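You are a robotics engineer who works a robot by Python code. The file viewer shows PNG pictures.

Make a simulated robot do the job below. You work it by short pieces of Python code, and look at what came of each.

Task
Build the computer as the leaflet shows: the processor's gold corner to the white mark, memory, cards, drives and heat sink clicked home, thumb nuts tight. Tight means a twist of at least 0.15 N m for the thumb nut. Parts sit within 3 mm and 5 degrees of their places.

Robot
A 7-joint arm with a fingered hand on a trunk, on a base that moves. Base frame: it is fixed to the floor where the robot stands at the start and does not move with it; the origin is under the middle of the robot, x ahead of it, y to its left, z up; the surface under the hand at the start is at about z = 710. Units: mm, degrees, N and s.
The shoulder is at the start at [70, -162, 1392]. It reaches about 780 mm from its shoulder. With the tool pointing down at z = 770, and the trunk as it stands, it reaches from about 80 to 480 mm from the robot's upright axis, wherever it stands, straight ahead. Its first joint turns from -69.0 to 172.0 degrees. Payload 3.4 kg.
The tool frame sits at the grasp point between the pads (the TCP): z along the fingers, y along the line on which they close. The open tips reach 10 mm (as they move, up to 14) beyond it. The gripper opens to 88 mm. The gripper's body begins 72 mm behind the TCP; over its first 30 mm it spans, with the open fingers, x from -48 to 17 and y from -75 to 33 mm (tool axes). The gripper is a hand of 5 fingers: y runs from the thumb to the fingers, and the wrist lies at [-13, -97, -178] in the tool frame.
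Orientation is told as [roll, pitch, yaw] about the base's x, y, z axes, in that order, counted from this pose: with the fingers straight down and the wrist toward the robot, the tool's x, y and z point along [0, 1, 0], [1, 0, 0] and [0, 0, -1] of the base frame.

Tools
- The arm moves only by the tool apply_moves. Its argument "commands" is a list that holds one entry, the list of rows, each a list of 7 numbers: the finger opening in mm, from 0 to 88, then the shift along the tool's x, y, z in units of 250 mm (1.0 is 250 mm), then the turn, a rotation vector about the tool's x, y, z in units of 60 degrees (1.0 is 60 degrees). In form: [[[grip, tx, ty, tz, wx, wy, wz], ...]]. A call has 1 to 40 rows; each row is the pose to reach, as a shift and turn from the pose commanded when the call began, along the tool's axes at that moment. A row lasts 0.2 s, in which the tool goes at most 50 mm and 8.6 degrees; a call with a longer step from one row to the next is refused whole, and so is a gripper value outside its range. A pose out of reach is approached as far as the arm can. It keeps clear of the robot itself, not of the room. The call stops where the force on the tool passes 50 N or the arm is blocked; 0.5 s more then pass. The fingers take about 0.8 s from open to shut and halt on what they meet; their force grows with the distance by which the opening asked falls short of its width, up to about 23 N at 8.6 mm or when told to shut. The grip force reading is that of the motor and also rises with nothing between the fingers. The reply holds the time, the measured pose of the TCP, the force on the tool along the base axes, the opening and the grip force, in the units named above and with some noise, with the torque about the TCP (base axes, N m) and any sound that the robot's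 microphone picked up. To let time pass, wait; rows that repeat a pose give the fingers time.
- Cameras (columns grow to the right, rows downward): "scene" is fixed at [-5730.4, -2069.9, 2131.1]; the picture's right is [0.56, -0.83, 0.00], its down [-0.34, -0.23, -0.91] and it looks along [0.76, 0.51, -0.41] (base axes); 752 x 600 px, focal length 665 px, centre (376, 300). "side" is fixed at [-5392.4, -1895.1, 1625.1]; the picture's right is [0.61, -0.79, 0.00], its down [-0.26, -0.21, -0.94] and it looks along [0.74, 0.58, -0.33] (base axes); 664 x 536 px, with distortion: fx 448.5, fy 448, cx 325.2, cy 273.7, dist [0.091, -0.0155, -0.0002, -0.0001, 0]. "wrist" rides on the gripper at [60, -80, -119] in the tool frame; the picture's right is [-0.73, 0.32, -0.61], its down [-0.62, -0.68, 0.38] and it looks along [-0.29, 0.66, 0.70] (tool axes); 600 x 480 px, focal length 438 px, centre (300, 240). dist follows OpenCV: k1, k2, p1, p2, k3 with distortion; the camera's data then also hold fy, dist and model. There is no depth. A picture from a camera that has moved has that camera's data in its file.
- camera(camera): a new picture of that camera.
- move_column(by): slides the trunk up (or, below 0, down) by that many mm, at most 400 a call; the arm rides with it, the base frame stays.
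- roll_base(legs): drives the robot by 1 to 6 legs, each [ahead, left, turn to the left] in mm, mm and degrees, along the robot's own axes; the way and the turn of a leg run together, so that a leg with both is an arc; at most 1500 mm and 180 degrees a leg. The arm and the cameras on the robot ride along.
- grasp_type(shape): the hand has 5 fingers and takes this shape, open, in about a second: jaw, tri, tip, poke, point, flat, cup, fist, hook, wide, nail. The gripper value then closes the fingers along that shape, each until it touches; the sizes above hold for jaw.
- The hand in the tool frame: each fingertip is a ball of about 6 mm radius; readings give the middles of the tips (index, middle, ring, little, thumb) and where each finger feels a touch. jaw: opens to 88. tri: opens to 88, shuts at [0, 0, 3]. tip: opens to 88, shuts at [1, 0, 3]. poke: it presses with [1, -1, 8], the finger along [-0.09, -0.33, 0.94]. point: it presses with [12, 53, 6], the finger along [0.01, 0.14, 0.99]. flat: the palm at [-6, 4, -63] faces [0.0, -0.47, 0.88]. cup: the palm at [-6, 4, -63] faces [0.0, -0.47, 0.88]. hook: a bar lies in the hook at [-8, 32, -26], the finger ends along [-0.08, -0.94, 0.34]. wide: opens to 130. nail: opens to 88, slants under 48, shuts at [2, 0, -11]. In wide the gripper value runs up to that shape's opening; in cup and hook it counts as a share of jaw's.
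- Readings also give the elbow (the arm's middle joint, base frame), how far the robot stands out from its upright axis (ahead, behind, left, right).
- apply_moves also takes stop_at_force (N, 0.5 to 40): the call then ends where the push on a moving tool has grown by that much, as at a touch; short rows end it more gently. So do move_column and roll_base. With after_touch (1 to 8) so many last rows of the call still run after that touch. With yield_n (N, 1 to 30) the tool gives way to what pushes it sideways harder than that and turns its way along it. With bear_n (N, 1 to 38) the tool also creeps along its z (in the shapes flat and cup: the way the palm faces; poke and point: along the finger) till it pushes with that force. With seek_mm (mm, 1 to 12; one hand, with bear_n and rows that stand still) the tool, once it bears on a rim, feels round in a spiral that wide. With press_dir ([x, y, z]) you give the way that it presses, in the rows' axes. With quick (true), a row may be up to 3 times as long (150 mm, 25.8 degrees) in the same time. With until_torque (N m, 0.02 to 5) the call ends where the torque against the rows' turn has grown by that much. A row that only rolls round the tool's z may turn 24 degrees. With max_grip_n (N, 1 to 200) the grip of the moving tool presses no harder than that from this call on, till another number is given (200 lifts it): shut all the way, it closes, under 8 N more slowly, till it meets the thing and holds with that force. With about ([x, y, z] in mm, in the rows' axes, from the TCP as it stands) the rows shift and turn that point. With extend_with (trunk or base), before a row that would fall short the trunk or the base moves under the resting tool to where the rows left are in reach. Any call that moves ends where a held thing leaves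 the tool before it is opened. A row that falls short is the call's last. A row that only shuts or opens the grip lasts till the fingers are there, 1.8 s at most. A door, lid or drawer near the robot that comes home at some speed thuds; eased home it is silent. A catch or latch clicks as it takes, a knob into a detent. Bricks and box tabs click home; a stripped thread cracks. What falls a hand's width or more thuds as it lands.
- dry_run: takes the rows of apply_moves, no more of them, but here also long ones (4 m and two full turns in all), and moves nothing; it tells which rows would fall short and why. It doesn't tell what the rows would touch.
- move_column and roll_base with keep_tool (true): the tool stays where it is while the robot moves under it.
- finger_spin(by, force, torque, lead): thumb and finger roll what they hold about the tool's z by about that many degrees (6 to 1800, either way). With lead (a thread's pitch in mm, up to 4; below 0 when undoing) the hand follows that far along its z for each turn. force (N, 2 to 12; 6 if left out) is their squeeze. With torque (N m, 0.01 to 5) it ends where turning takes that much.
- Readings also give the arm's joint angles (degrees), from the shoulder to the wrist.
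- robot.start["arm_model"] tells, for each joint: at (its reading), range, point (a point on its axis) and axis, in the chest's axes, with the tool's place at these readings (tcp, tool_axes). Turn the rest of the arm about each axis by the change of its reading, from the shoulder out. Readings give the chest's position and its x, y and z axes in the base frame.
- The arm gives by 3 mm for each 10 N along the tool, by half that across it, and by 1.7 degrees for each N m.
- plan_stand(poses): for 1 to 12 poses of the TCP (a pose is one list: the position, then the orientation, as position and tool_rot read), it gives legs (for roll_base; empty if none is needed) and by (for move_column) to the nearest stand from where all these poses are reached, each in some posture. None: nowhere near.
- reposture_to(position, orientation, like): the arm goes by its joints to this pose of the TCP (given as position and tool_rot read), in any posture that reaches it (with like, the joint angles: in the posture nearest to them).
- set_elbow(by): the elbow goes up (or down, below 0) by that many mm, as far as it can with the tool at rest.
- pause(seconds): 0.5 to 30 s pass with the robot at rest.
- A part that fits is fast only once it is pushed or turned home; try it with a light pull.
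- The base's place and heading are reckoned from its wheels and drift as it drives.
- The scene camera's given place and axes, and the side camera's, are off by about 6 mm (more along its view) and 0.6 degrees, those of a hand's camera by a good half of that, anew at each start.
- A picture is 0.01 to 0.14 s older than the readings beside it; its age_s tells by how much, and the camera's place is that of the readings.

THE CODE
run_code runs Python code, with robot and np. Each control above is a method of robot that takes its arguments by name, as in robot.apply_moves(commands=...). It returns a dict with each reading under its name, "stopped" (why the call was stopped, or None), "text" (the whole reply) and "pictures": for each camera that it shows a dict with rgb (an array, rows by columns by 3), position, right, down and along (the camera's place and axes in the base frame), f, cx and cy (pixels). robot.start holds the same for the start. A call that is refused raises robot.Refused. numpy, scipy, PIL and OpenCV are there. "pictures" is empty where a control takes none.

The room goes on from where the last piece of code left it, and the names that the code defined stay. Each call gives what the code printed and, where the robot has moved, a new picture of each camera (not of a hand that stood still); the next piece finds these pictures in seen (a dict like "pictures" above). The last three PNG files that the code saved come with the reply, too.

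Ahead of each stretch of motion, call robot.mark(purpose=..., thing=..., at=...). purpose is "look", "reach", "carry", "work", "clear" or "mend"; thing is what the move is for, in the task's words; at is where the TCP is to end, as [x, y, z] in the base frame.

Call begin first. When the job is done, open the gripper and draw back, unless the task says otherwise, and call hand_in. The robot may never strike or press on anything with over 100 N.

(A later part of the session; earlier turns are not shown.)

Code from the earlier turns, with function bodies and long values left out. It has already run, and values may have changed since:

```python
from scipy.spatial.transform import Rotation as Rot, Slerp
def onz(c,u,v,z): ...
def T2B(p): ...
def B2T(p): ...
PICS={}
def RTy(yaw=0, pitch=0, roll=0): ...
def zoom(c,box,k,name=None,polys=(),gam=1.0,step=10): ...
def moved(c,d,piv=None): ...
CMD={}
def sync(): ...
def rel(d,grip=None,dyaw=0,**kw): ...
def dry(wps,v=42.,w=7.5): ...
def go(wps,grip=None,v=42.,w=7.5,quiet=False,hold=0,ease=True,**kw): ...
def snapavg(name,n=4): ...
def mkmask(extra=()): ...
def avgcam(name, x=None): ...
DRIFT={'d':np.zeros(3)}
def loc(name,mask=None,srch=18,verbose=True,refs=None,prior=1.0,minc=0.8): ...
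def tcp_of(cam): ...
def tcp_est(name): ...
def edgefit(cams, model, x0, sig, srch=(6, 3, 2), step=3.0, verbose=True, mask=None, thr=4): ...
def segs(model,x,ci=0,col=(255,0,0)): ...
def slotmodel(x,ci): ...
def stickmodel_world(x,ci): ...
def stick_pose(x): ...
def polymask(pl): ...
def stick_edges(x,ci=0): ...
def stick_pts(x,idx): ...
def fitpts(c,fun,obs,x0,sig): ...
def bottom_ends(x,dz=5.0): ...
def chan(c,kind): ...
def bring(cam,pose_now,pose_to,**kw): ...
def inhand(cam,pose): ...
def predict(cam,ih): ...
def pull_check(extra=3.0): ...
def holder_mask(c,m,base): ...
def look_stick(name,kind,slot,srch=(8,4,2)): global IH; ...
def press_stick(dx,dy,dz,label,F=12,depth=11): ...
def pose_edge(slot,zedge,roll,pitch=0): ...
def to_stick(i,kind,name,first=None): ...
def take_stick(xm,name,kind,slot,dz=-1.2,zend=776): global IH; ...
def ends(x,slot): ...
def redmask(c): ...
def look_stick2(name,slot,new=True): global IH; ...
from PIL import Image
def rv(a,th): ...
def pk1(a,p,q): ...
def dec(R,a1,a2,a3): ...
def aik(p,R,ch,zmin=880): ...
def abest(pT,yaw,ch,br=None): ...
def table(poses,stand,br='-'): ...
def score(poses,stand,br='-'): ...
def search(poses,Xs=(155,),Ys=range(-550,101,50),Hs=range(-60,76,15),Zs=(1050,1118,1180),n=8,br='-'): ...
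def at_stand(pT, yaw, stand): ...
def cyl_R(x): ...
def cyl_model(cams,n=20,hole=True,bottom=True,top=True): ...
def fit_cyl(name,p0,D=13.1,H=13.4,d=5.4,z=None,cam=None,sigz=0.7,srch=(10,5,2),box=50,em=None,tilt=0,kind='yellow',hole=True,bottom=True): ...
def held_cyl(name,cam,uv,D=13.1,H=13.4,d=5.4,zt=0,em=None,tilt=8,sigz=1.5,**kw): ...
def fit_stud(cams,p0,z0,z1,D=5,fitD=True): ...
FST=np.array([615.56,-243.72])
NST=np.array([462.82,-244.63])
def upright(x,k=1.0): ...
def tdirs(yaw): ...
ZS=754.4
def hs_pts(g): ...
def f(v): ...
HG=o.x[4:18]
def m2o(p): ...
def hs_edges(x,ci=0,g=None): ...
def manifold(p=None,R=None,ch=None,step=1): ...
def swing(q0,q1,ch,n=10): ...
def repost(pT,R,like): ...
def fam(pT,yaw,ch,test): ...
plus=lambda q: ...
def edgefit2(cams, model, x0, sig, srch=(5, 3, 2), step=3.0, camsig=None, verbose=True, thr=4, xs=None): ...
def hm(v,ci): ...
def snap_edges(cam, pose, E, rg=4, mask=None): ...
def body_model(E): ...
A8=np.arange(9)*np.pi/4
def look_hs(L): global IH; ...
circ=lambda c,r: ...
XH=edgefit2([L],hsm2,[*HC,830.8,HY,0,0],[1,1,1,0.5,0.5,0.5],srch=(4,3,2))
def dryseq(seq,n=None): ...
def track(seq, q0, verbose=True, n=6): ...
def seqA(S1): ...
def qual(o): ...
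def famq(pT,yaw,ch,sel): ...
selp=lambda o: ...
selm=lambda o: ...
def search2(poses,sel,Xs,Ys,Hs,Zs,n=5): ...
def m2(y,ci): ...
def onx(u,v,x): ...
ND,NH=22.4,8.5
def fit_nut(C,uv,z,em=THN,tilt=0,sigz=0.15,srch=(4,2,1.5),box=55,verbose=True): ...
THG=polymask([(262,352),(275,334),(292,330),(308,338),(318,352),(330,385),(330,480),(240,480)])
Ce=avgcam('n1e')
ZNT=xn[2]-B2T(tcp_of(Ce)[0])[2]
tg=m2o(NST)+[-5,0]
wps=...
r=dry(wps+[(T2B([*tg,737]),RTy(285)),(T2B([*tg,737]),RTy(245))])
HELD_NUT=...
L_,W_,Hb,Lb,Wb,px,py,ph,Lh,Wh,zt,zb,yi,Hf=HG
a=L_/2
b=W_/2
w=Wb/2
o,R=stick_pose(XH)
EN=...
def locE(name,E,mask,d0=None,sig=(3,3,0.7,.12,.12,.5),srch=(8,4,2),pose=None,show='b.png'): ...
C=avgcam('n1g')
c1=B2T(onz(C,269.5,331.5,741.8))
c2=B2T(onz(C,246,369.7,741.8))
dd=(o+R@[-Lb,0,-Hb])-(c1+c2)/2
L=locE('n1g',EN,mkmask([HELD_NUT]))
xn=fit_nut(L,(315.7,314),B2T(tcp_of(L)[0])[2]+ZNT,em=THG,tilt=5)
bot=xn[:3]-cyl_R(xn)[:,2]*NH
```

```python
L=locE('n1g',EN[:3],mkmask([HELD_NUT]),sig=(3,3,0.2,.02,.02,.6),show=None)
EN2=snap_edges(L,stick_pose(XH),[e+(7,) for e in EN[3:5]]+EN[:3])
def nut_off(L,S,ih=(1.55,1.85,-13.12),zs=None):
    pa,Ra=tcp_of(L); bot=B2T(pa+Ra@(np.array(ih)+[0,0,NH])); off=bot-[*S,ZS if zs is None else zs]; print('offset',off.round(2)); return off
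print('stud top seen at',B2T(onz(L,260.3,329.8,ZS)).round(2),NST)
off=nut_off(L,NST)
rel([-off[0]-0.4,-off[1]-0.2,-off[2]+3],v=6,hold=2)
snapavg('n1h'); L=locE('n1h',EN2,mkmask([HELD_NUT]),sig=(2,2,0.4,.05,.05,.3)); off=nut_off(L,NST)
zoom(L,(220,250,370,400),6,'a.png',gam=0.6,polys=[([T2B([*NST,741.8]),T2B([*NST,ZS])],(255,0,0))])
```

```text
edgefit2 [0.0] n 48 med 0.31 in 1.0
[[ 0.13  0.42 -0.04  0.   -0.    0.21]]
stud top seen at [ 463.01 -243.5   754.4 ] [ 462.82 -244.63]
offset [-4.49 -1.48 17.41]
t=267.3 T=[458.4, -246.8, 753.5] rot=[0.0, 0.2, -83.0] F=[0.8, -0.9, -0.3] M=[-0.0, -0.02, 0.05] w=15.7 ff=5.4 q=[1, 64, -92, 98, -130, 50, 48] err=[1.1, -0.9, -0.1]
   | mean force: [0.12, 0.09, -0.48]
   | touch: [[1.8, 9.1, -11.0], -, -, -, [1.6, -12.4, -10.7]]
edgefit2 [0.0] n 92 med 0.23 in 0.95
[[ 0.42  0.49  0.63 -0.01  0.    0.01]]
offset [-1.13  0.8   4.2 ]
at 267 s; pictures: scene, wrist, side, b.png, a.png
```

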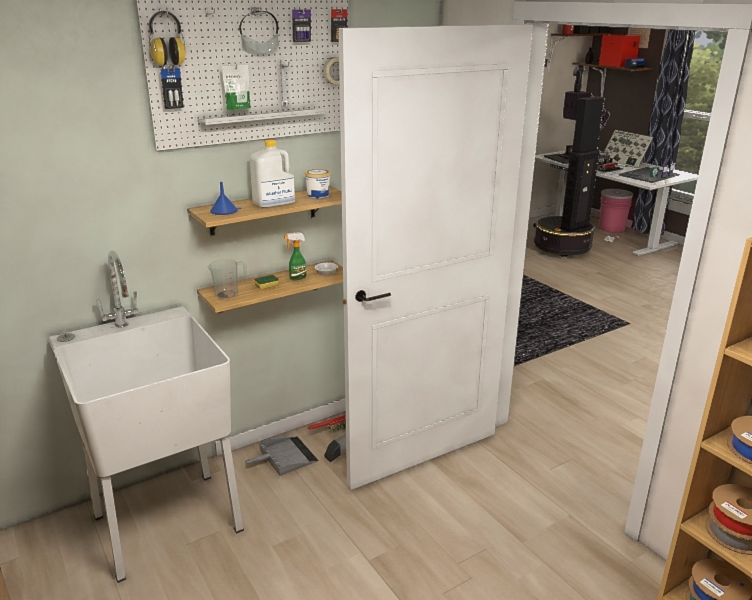

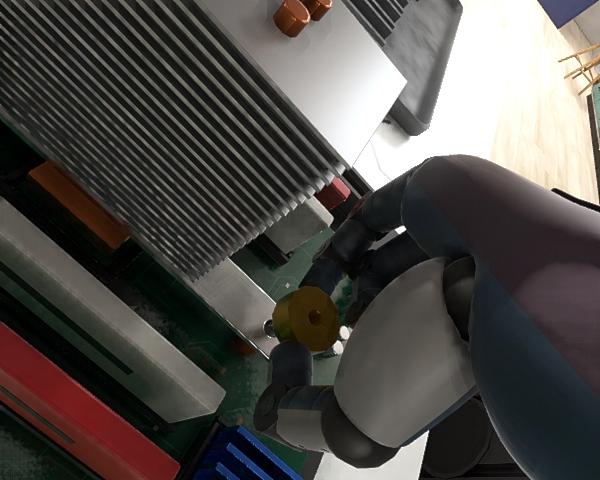

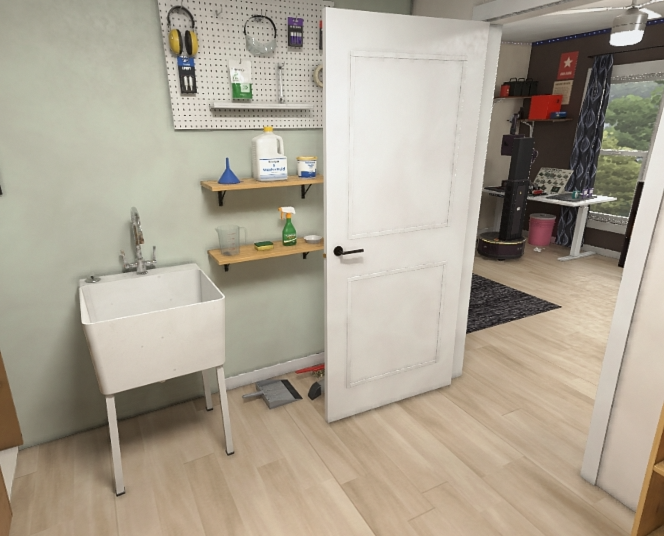

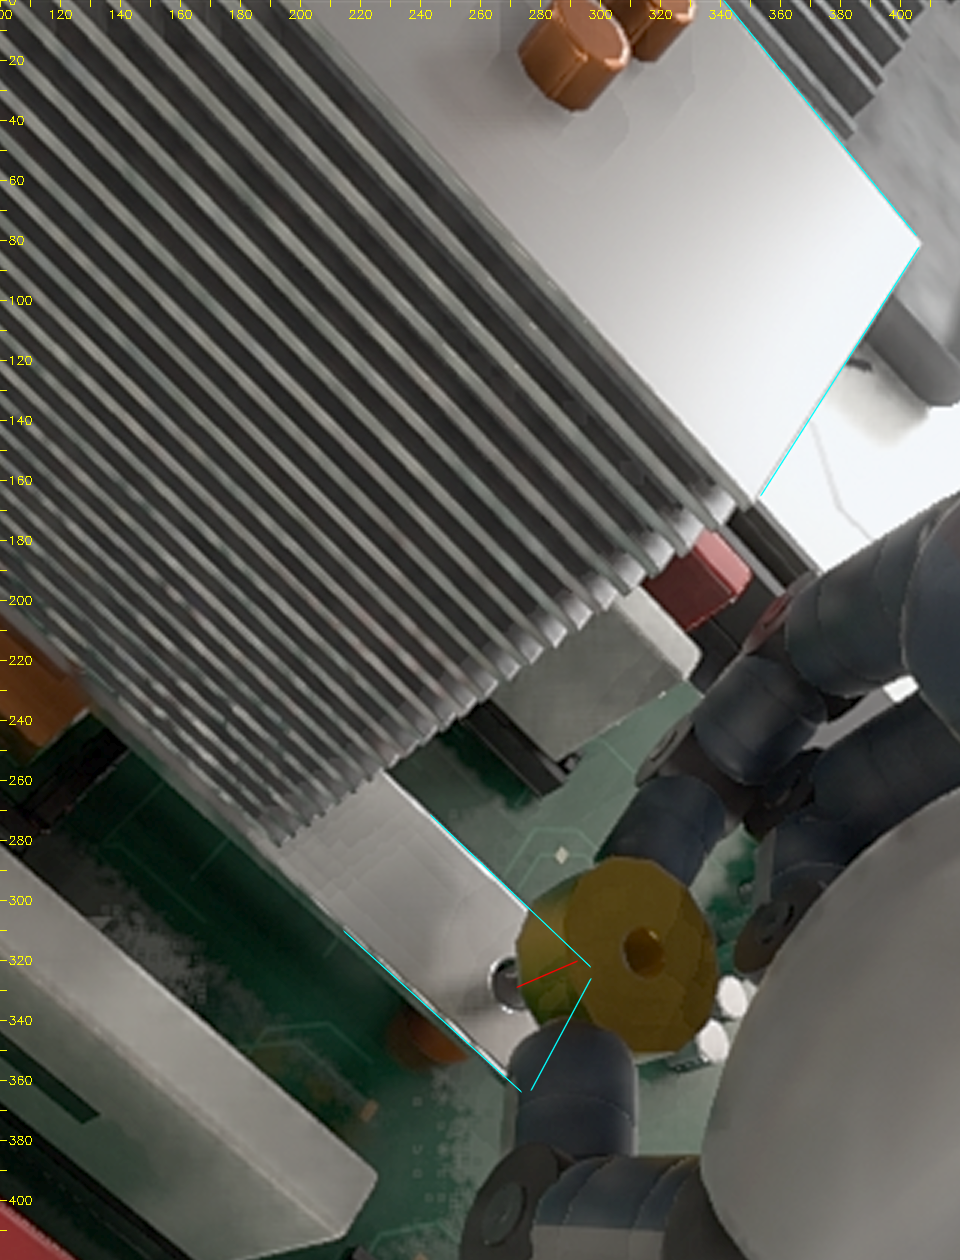

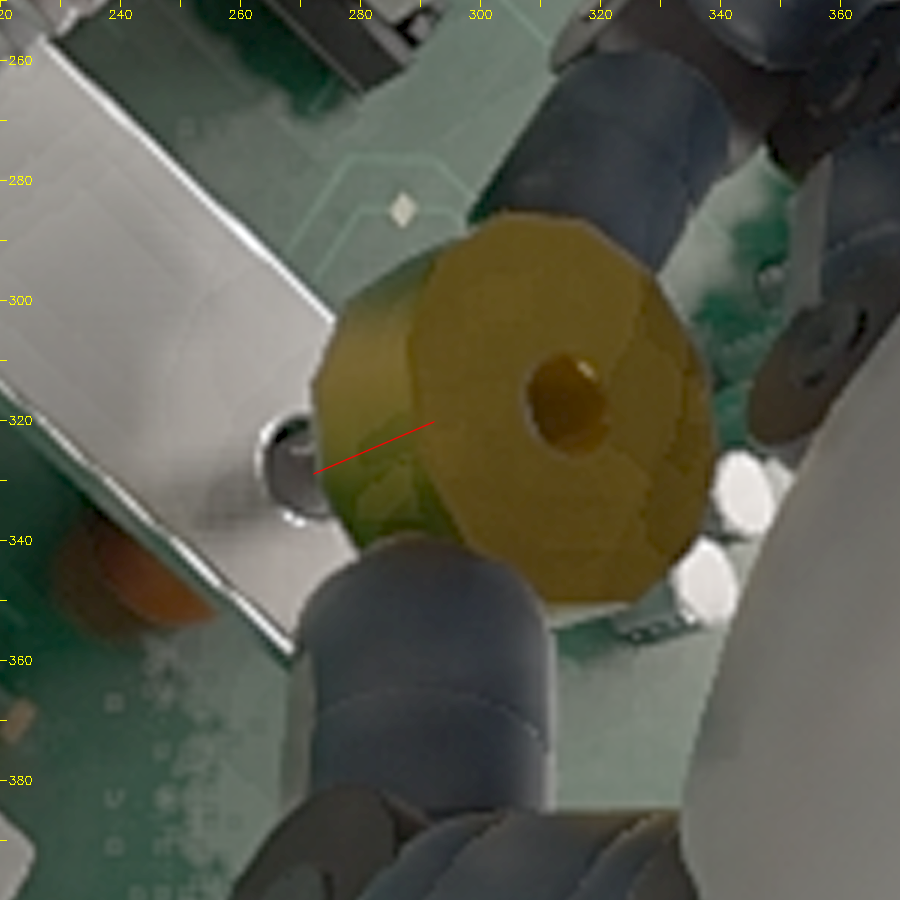

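```python
xn=fit_nut(L,(314.3,317.3),B2T(tcp_of(L)[0])[2]+ZNT,em=THG,tilt=2); bot=xn[:3]-cyl_R(xn)[:,2]*NH
S_=NST+[0.2,0.8]; off=bot-[*S_,ZS]; print(off.round(2))
robot.mark(purpose='work',thing='thumb nut',at=T2B([*m2o(NST),740]).tolist())
rel([-off[0],-off[1],-1.5],v=3,quiet=True)
r=rel([0,0,-8],v=2,stop_at_force=2,hold=1); print(r['fingertips'])
snapavg('n1i'); L=locE('n1i',EN2,mkmask([HELD_NUT]),sig=(2,2,0.4,.05,.05,.3),show=None)
xn=fit_nut(L,(315.3,316.3),B2T(tcp_of(L)[0])[2]+ZNT,em=THG,tilt=4,srch=(5,3,1.5)); bot=xn[:3]-cyl_R(xn)[:,2]*NH; print((bot-[*S_,ZS]).round(2))
zoom(L,(220,250,370,400),6,'b.png',gam=0.6,polys=[([T2B([*S_,741.8]),T2B([*S_,ZS])],(255,0,0))])
```

```text
edgefit2 [461.68, -242.39, 767.08, 0.0, 0.72, 22.4, 8.5, 5.5] n 82 med 0.27 in 0.88
top in tool [  1.71   0.38 -13.1 ] axis [-0.   0.5]
[-1.35  1.55  4.18]
t=269.3 T=[459.7, -246.6, 749.4] rot=[0.0, 0.2, -83.0] F=[0.3, -0.4, -0.1] M=[0.01, -0.05, 0.01] w=16.2 ff=5.2 q=[1, 63, -92, 97, -129, 49, 47] err=[1.1, 0.8, 0.0]
   | touch: [[2.4, 9.1, -10.2], -, -, -, [2.7, -11.0, -12.0]]
   | stopped in row 4: the force on the tool changed by as much as was asked; the commanded pose now lies on the row's line, as far along as the tool got
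[[3.7, 12.3, -10.6], [-6.5, -2.2, -48.8], [-20.8, -3.5, -54.0], [-31.8, -4.9, -59.2], [2.4, -14.7, -12.3]]
edgefit2 [0.0] n 85 med 0.05 in 0.96
[[ 0.82 -0.3   0.33 -0.01 -0.    0.14]]
edgefit2 [463.74, -244.47, 763.52, 3.41, 0.26, 22.4, 8.5, 5.5] n 85 med 0.3 in 0.98
top in tool [  1.97   1.36 -13.11] axis [3.3 0.5]
[ 0.22 -0.6   0.63]
at 269 s; pictures: scene, wrist, side, a.png, b.png
```

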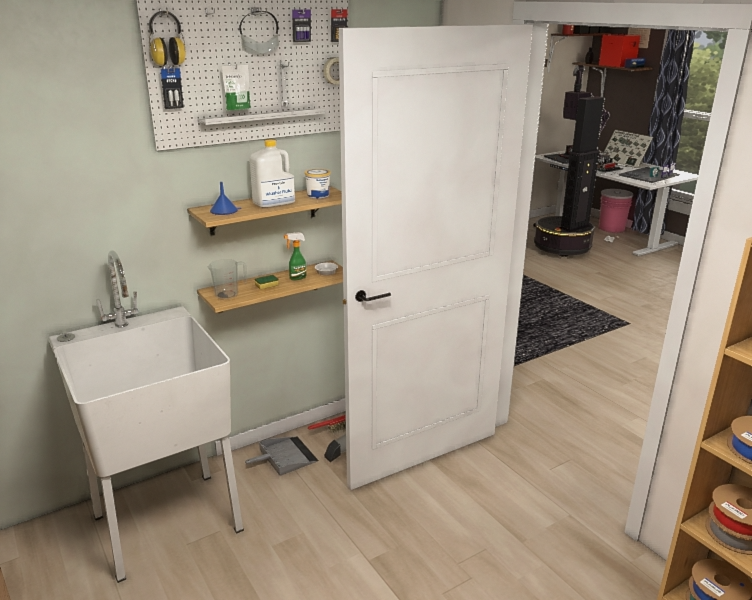

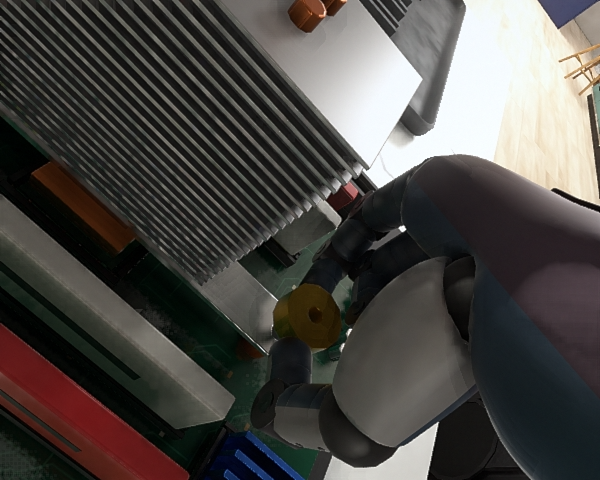

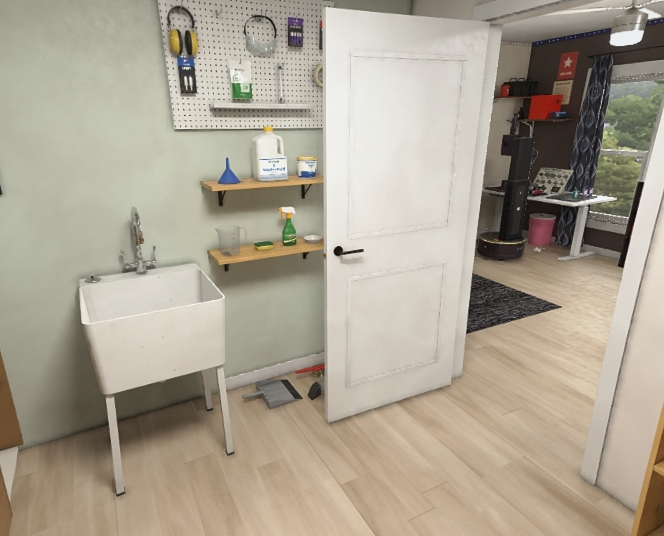

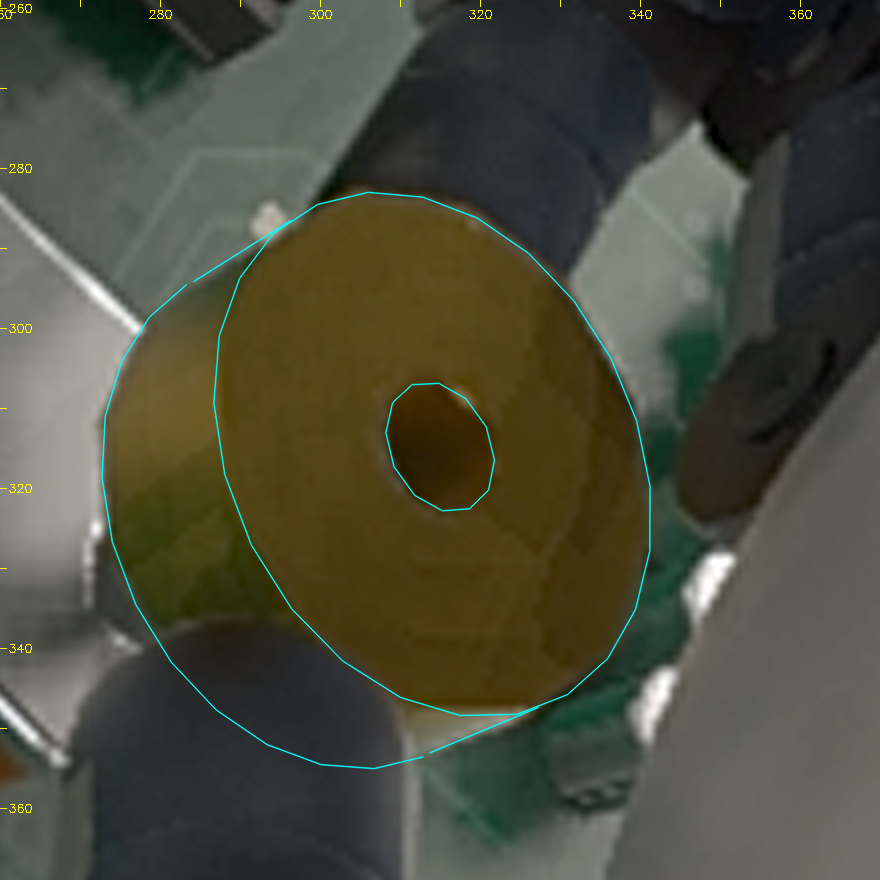

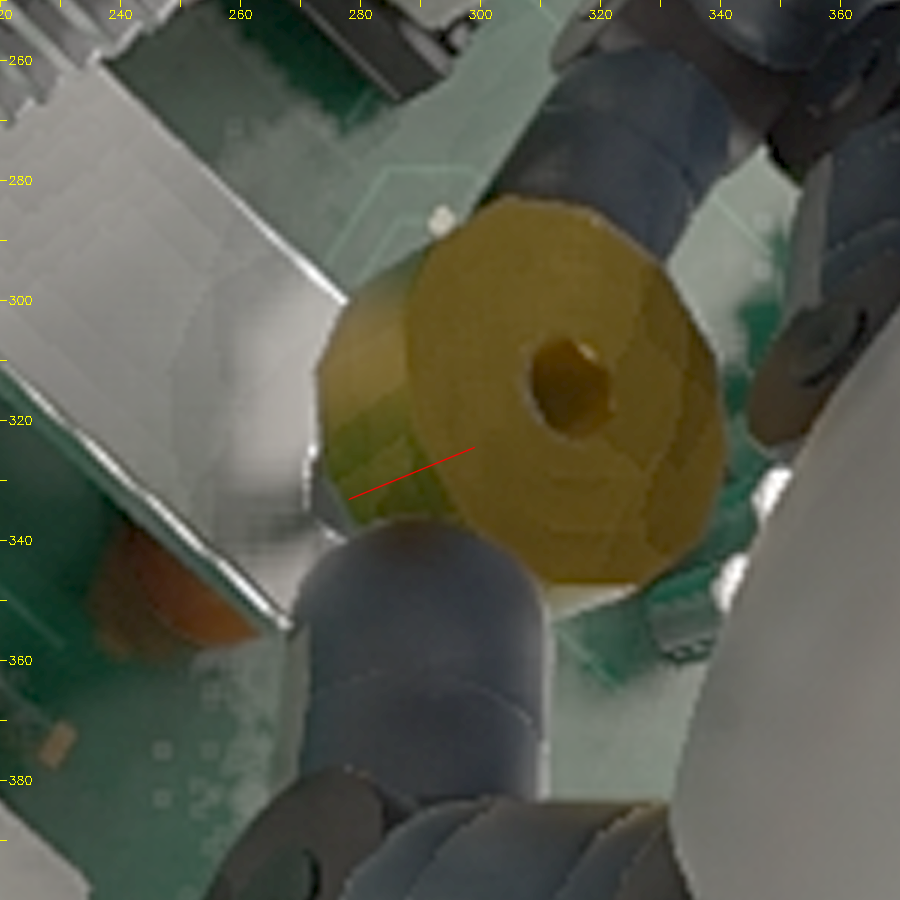

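```python
r=rel([-0.3,0.8,0],dyaw=-6,v=0.4,w=2,bear_n=2.5,hold=3,max_grip_n=7); print(r['fingertips'])
snapavg('n1j'); L=locE('n1j',EN2,mkmask([HELD_NUT]),sig=(2,2,0.4,.05,.05,.3),show=None)
xn=fit_nut(L,(315.3,316.3),B2T(tcp_of(L)[0])[2]+ZNT,em=THG,tilt=4,srch=(5,3,1.5)); bot=xn[:3]-cyl_R(xn)[:,2]*NH; print((bot-[*S_,ZS]).round(2))
zoom(L,(220,250,370,400),6,'b.png',gam=0.6,polys=[([T2B([*S_,741.8]),T2B([*S_,ZS])],(255,0,0))])
```

```text
t=270.8 T=[460.1, -246.2, 749.6] rot=[0.3, 0.0, -88.8] F=[0.4, -0.2, 2.0] M=[0.04, 0.03, 0.04] w=15.7 ff=6.7 q=[0, 64, -90, 96, -124, 47, 47] err=[1.7, 0.4, 0.0]
   | mean force: [0.23, -0.76, 1.72]
   | touch: [[2.3, 8.6, -11.4], -, -, -, [3.2, -11.9, -11.2]]
[[3.7, 12.3, -10.6], [-6.7, -2.2, -48.7], [-21.2, -2.5, -55.0], [-31.8, -4.9, -59.2], [2.4, -14.7, -12.3]]
edgefit2 [0.0] n 88 med 0.03 in 0.99
[[ 1.29 -0.24 -0.08  0.   -0.    0.15]]
edgefit2 [463.65, -243.73, 763.36, 1.33, -0.03, 22.4, 8.5, 5.5] n 82 med 0.38 in 0.89
top in tool [  1.82   1.49 -13.11] axis [ 1.6 -0. ]
[0.43 0.1  0.46]
at 271 s; pictures: scene, wrist, side, a.png, b.png
```

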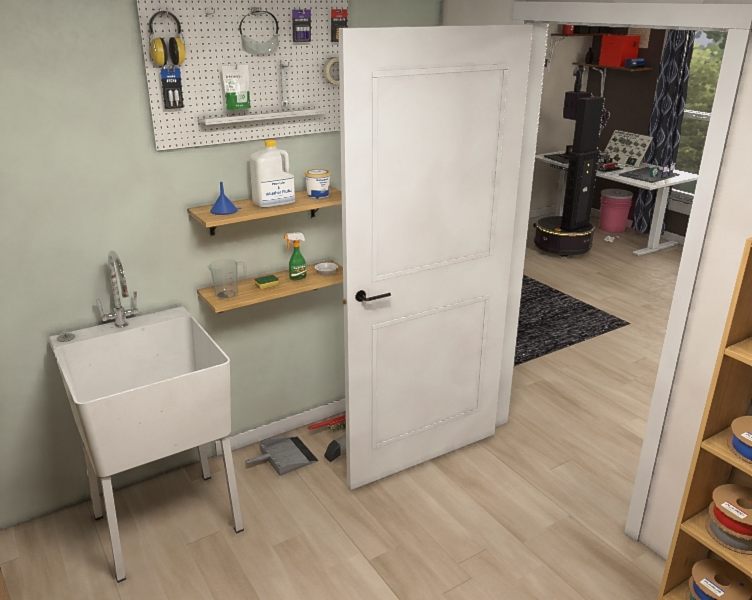

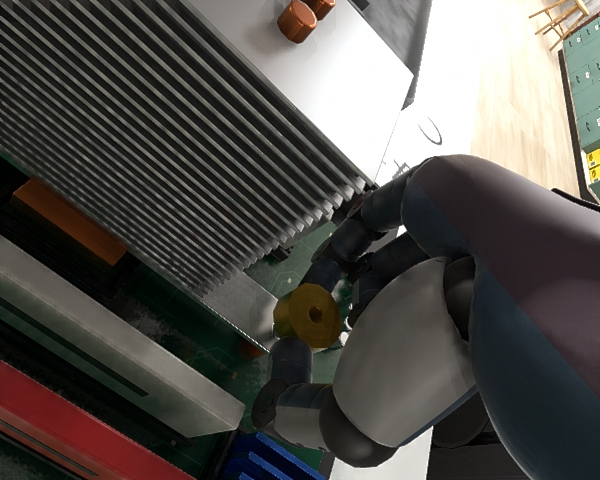

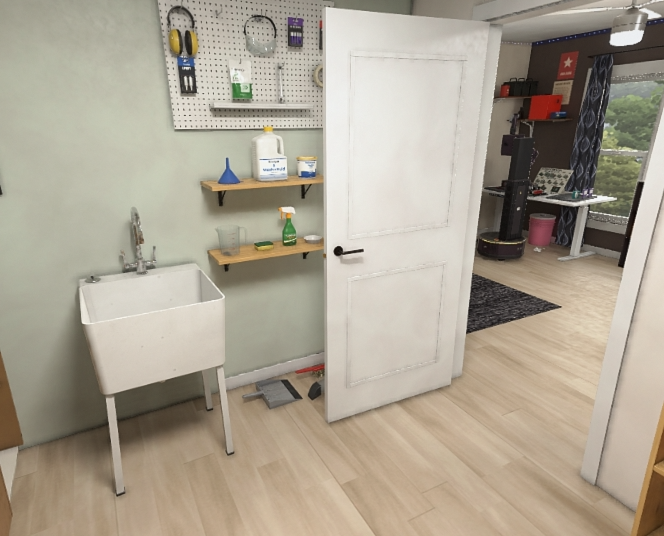

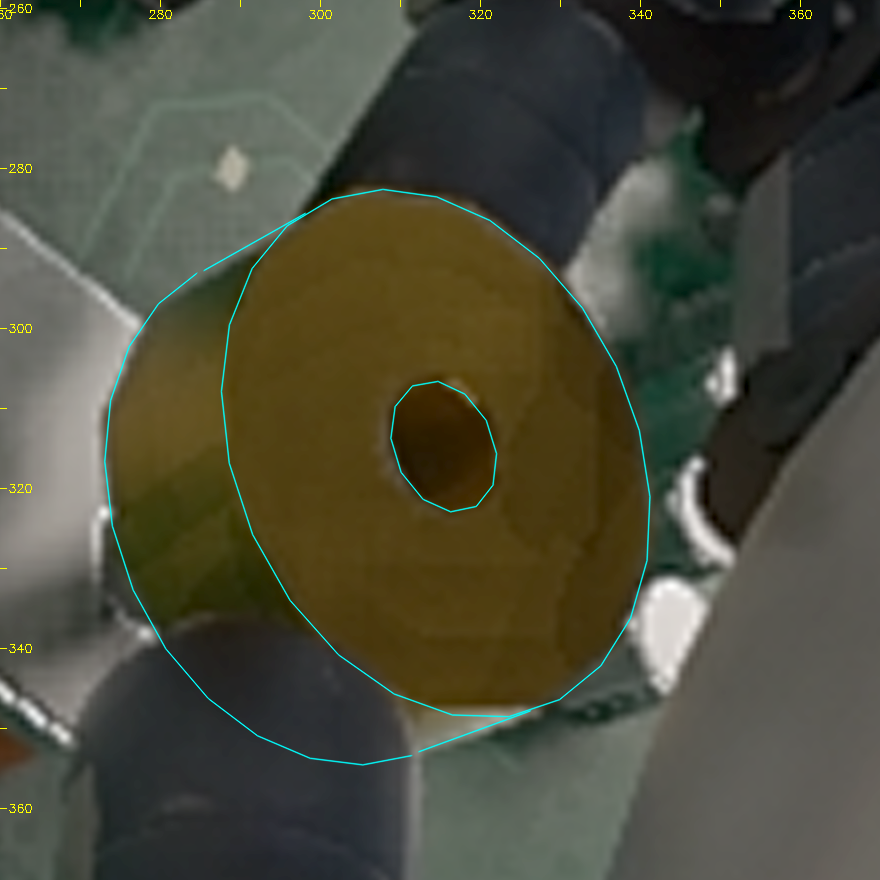

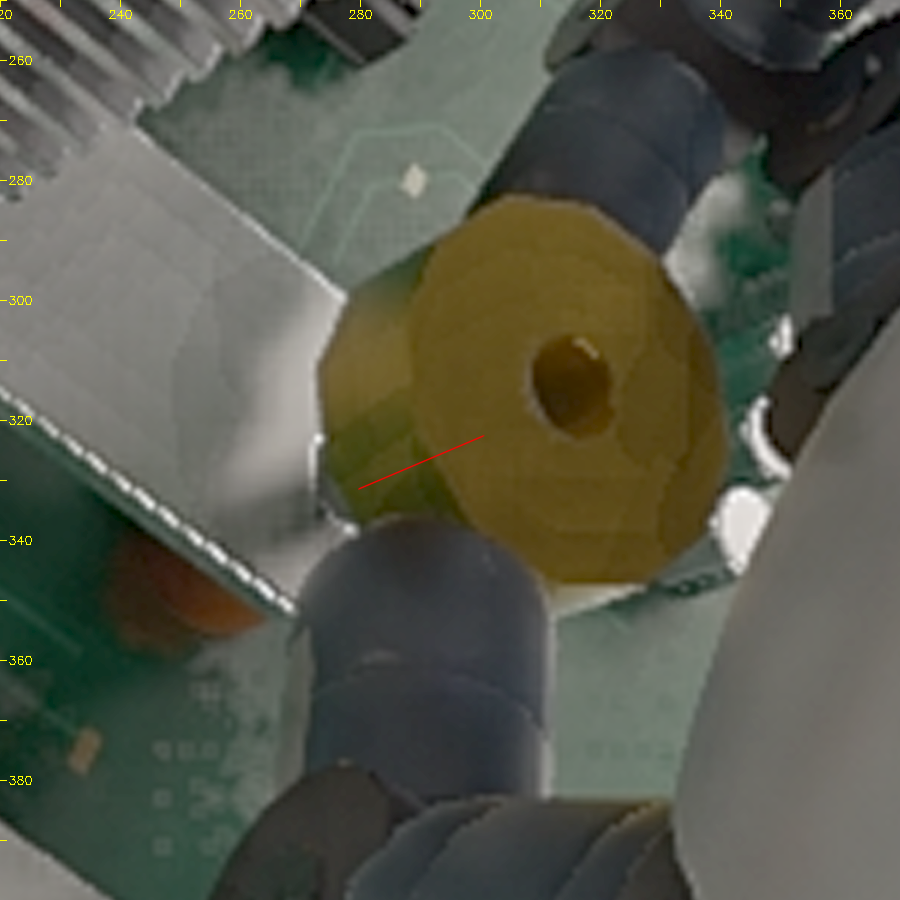

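```python
def twist(dyaw,c=(1.8,0.5),d=(0,0,0),**kw):
    cv=CMD['R']@np.array([c[0],c[1],0]); Rz=Rot.from_euler('z',dyaw,degrees=True).as_matrix()
    return go([(CMD['p']+cv-Rz@cv+T2B(d),Rz@CMD['R'])],**kw)
r=twist(-18,d=(-0.4,-0.6,0),w=4,bear_n=2.5,hold=1); print(r['fingertips'])
snapavg('n1k')
r=rel([0,0,3.5],v=2,hold=3); print(r['fingertips'])
snapavg('n1l')
Image.fromarray(np.hstack([zoom(PICS[n],(240,250,370,390),5,gam=0.6) for n in('n1k','n1l')])).save('a.png')
```

```text
t=272.5 T=[457.5, -247.2, 750.5] rot=[0.1, 0.2, -106.8] F=[-2.0, -1.4, 1.1] M=[0.07, -0.04, 0.06] w=15.1 ff=7.2 q=[-2, 66, -87, 92, -108, 37, 45] err=[-0.7, -0.5, 0.0]
   | touch: [[1.9, 10.3, -9.9], -, -, -, [1.8, -10.8, -11.9]]
[[3.2, 12.8, -10.0], [-6.7, -2.2, -48.7], [-21.2, -2.5, -55.0], [-31.8, -4.9, -59.2], [0.5, -15.4, -12.7]]
t=273.7 T=[458.7, -246.2, 752.2] rot=[0.0, 0.1, -106.9] F=[1.1, -0.3, -1.6] M=[0.01, 0.01, 0.0] w=15.0 ff=6.9 q=[-2, 67, -87, 93, -108, 37, 45] err=[0.5, 0.5, -1.8]
   | mean force: [-0.08, -0.31, -0.25]
   | touch: [[2.3, 10.0, -10.5], -, -, -, [4.2, -10.6, -12.3]]
[[3.2, 12.8, -10.0], [-6.7, -2.2, -48.7], [-21.2, -2.5, -55.0], [-31.1, -5.0, -60.1], [2.9, -15.2, -12.3]]
at 274 s; pictures: scene, wrist, side, a.png
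```

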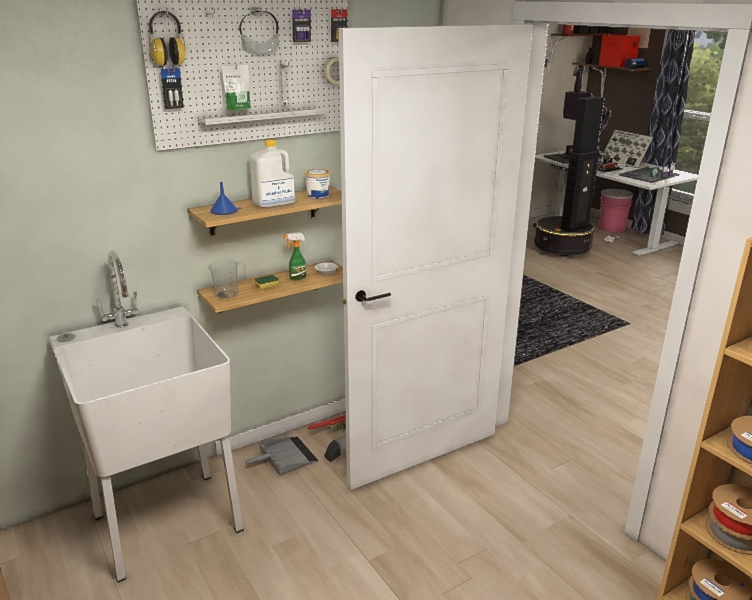

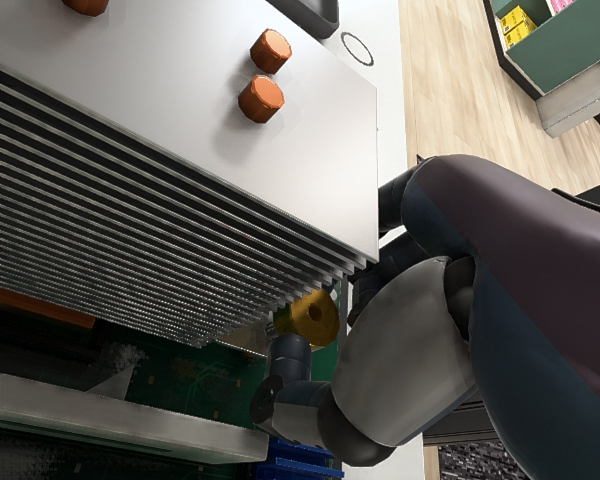

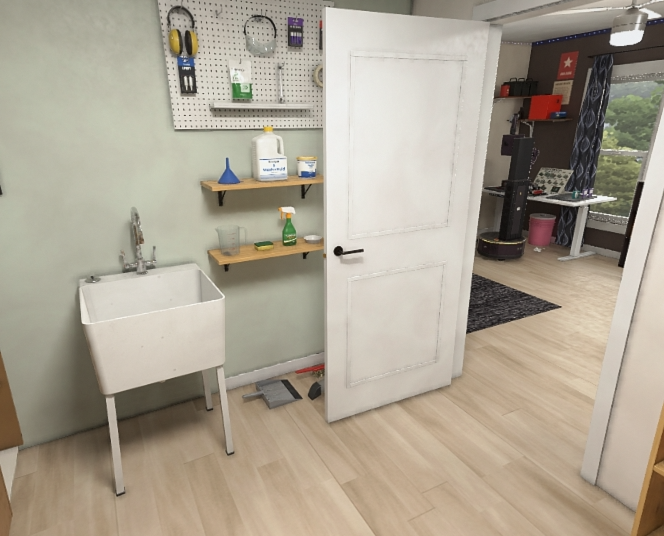

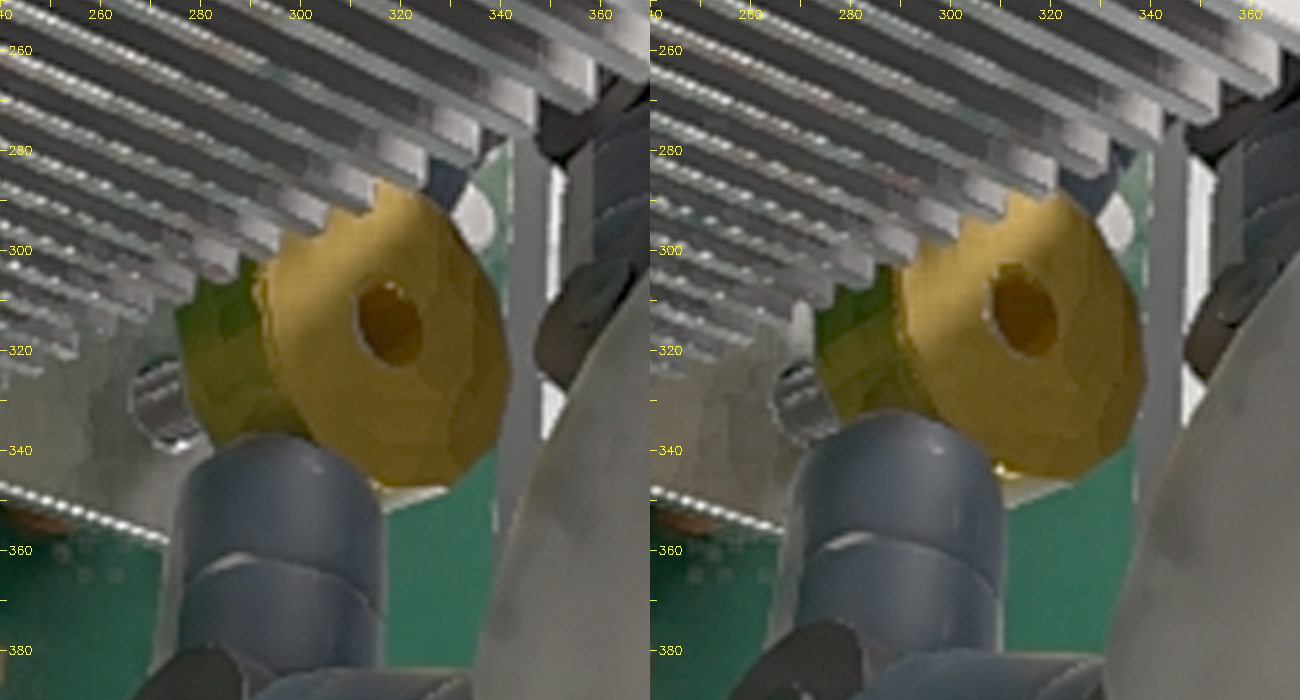

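```python
robot.mark(purpose='mend',thing='thumb nut',at=T2B([*m2o(NST),752]).tolist())
r=twist(29,d=(0.3,0.3,0.5),w=6,hold=2); print(r['fingertips'])
snapavg('n1m'); L=locE('n1m',EN2,mkmask([HELD_NUT]),sig=(2,2,0.4,.05,.05,.3),show=None)
xn=fit_nut(L,(314.5,312),B2T(tcp_of(L)[0])[2]+ZNT,em=THG,tilt=8,srch=(5,3,1.5)); bot=xn[:3]-cyl_R(xn)[:,2]*NH; print((bot-[*S_,ZS]).round(2))
Lg=PICS['n1g']['loc']
Image.fromarray(np.hstack([zoom(Lg,(228,312,276,356),14,gam=0.9),zoom(Lg,(228,312,276,356),14,gam=0.9,polys=[(circ([*NST,741.8],2.5),(255,0,0)),(circ([*NST,754],2.5),(255,0,0)),(circ([463.33,-244.43,741.7],3.1),(0,255,255))])])).save('b.png')
zoom(L,(220,250,370,400),6,'c.png',gam=0.6,polys=[([T2B([*NST,741.8]),T2B([*NST,ZS])],(255,0,0))])
```

```text
t=275.4 T=[459.7, -246.5, 754.1] rot=[0.2, -0.1, -77.9] F=[0.8, 0.0, -0.4] M=[0.01, 0.0, -0.06] w=15.9 ff=7.1 q=[0, 63, -91, 98, -133, 53, 47] err=[1.5, 0.7, -0.4]
   | mean force: [0.0, 0.18, 0.28]
   | touch: [[1.8, 9.9, -11.1], -, -, -, [3.5, -12.0, -11.3]]
[[3.2, 12.0, -10.9], [-6.7, -2.2, -48.7], [-21.2, -2.5, -55.0], [-31.1, -5.0, -60.1], [3.7, -15.8, -10.5]]
edgefit2 [0.0] n 87 med 0.23 in 0.86
[[-0.27 -0.84 -0.65  0.01  0.01  0.2 ]]
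edgefit2 [463.74, -243.7, 766.76, -0.11, 0.22, 22.4, 8.5, 5.5] n 84 med 0.32 in 0.99
top in tool [  2.24   0.95 -13.1 ] axis [0.  0.3]
[0.74 0.16 3.86]
at 275 s; pictures: scene, wrist, side, a.png, b.png, c.png
```

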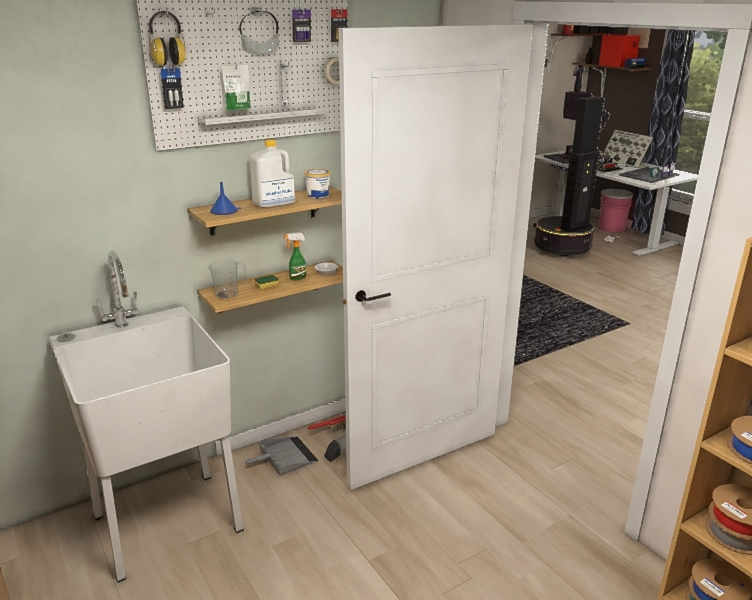

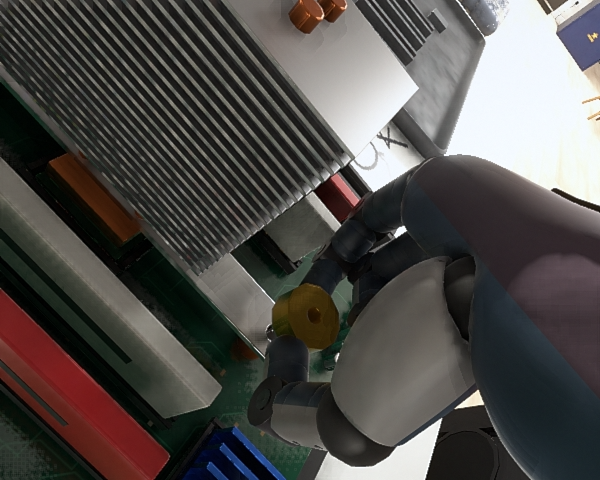

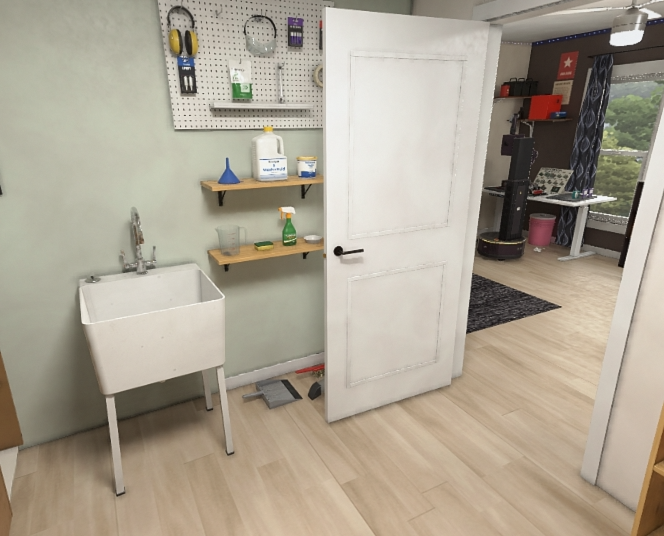

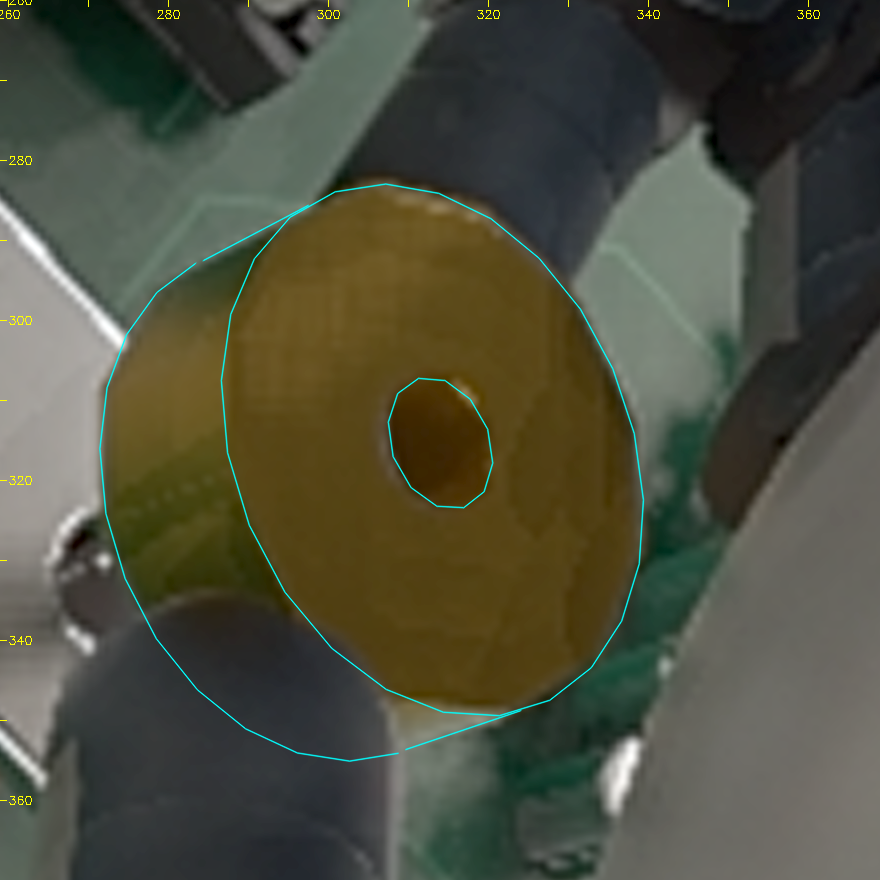

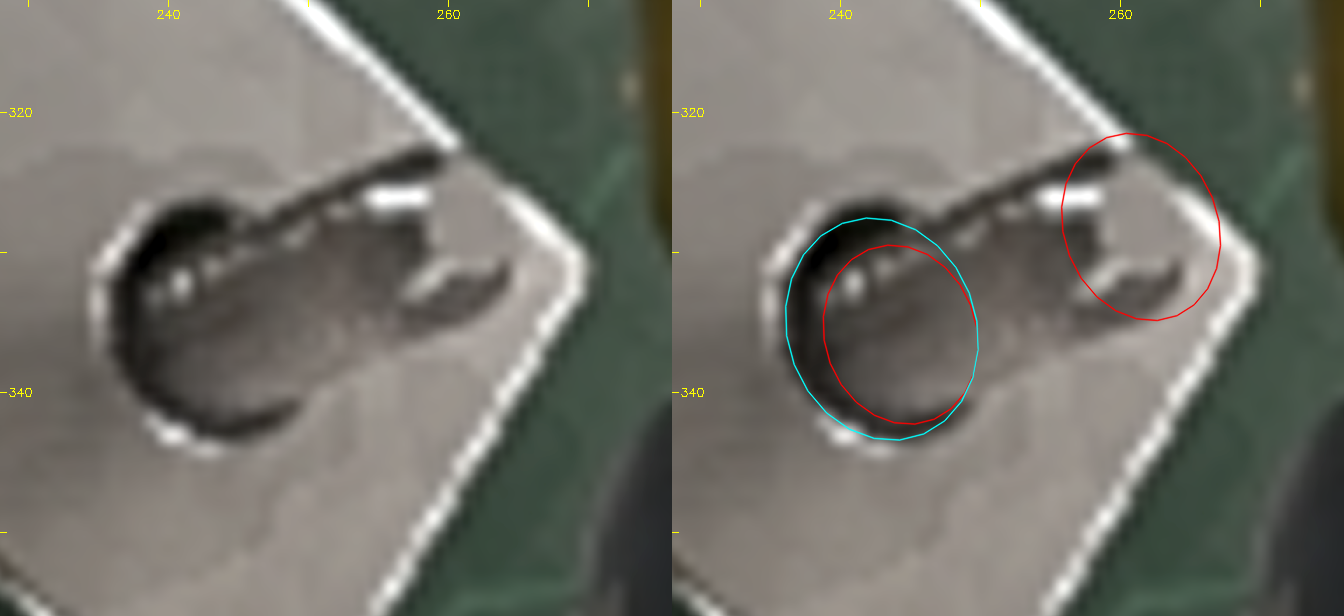

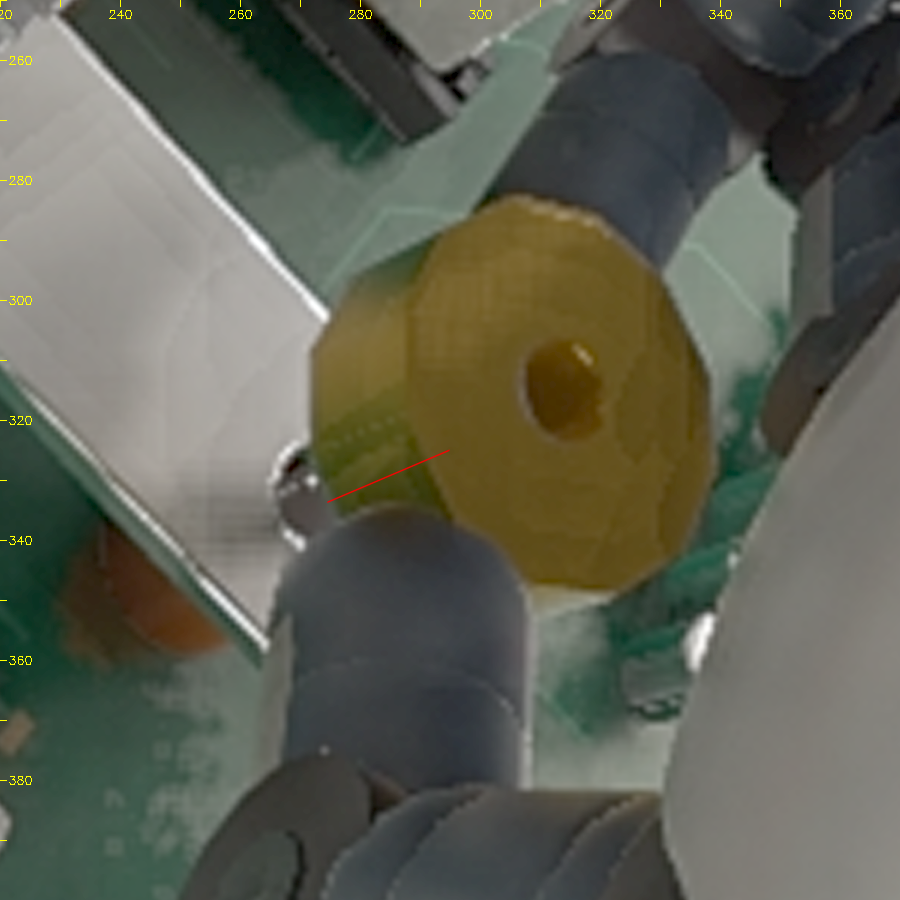

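```python
robot.mark(purpose='work',thing='thumb nut',at=T2B([*m2o(NST),740]).tolist())
S_=NST+[0.15,0.05]; ZS=754.0; ZNT=-12.3
rel([-0.5,-0.2,-2],v=3,quiet=True)
r=go([(CMD['p'],None)],hold=5,bear_n=3,max_grip_n=9); print(r['fingertips'])
def look_nut(name,E=None,S=None,uv=(314.5,314.5),zs=None):
    global L,xn,bot
    S=S_ if S is None else S; zs=ZS if zs is None else zs
    snapavg(name); L=locE(name,EN2 if E is None else E,mkmask([HELD_NUT]),sig=(2,2,0.4,.05,.05,.3),show=None)
    xn=fit_nut(L,uv,B2T(tcp_of(L)[0])[2]+ZNT,em=THG,tilt=6,srch=(5,3,1.5)); bot=xn[:3]-cyl_R(xn)[:,2]*NH; print('offset',(bot-[*S,zs]).round(2))
    zoom(L,(220,250,370,400),6,'b.png',gam=0.6,polys=[([T2B([*S,zs-12.2]),T2B([*S,zs])],(255,0,0))])
look_nut('n1n')
```

```text
t=277.3 T=[459.7, -248.9, 748.5] rot=[0.2, -0.1, -78.0] F=[-0.7, 0.2, -0.1] M=[-0.02, 0.0, -0.03] w=15.4 ff=9.1 q=[0, 62, -91, 97, -133, 53, 46] err=[1.9, -1.5, 0.0]
   | mean force: [-0.07, -0.58, 0.23]
   | touch: [[1.7, 8.8, -11.5], -, -, -, [3.2, -10.3, -10.4]]
[[2.4, 12.5, -10.8], [-6.7, -2.2, -48.7], [-21.2, -2.5, -55.0], [-31.1, -5.0, -60.1], [1.9, -16.7, -11.4]]
edgefit2 [0.0] n 78 med 0.01 in 0.99
[[ 0.09 -0.05 -0.43  0.01  0.    0.2 ]]
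edgefit2 [454.16, -267.99, 736.02, 0.95, -11.54, 22.4, 8.5, 5.5] n 60 med 0.79 in 0.62
top in tool [-11.13  21.22  12.28] axis [  3.5 -10.9]
offset [ -8.95 -25.11 -26.3 ]
at 277 s; pictures: scene, wrist, side, a.png, b.png
```

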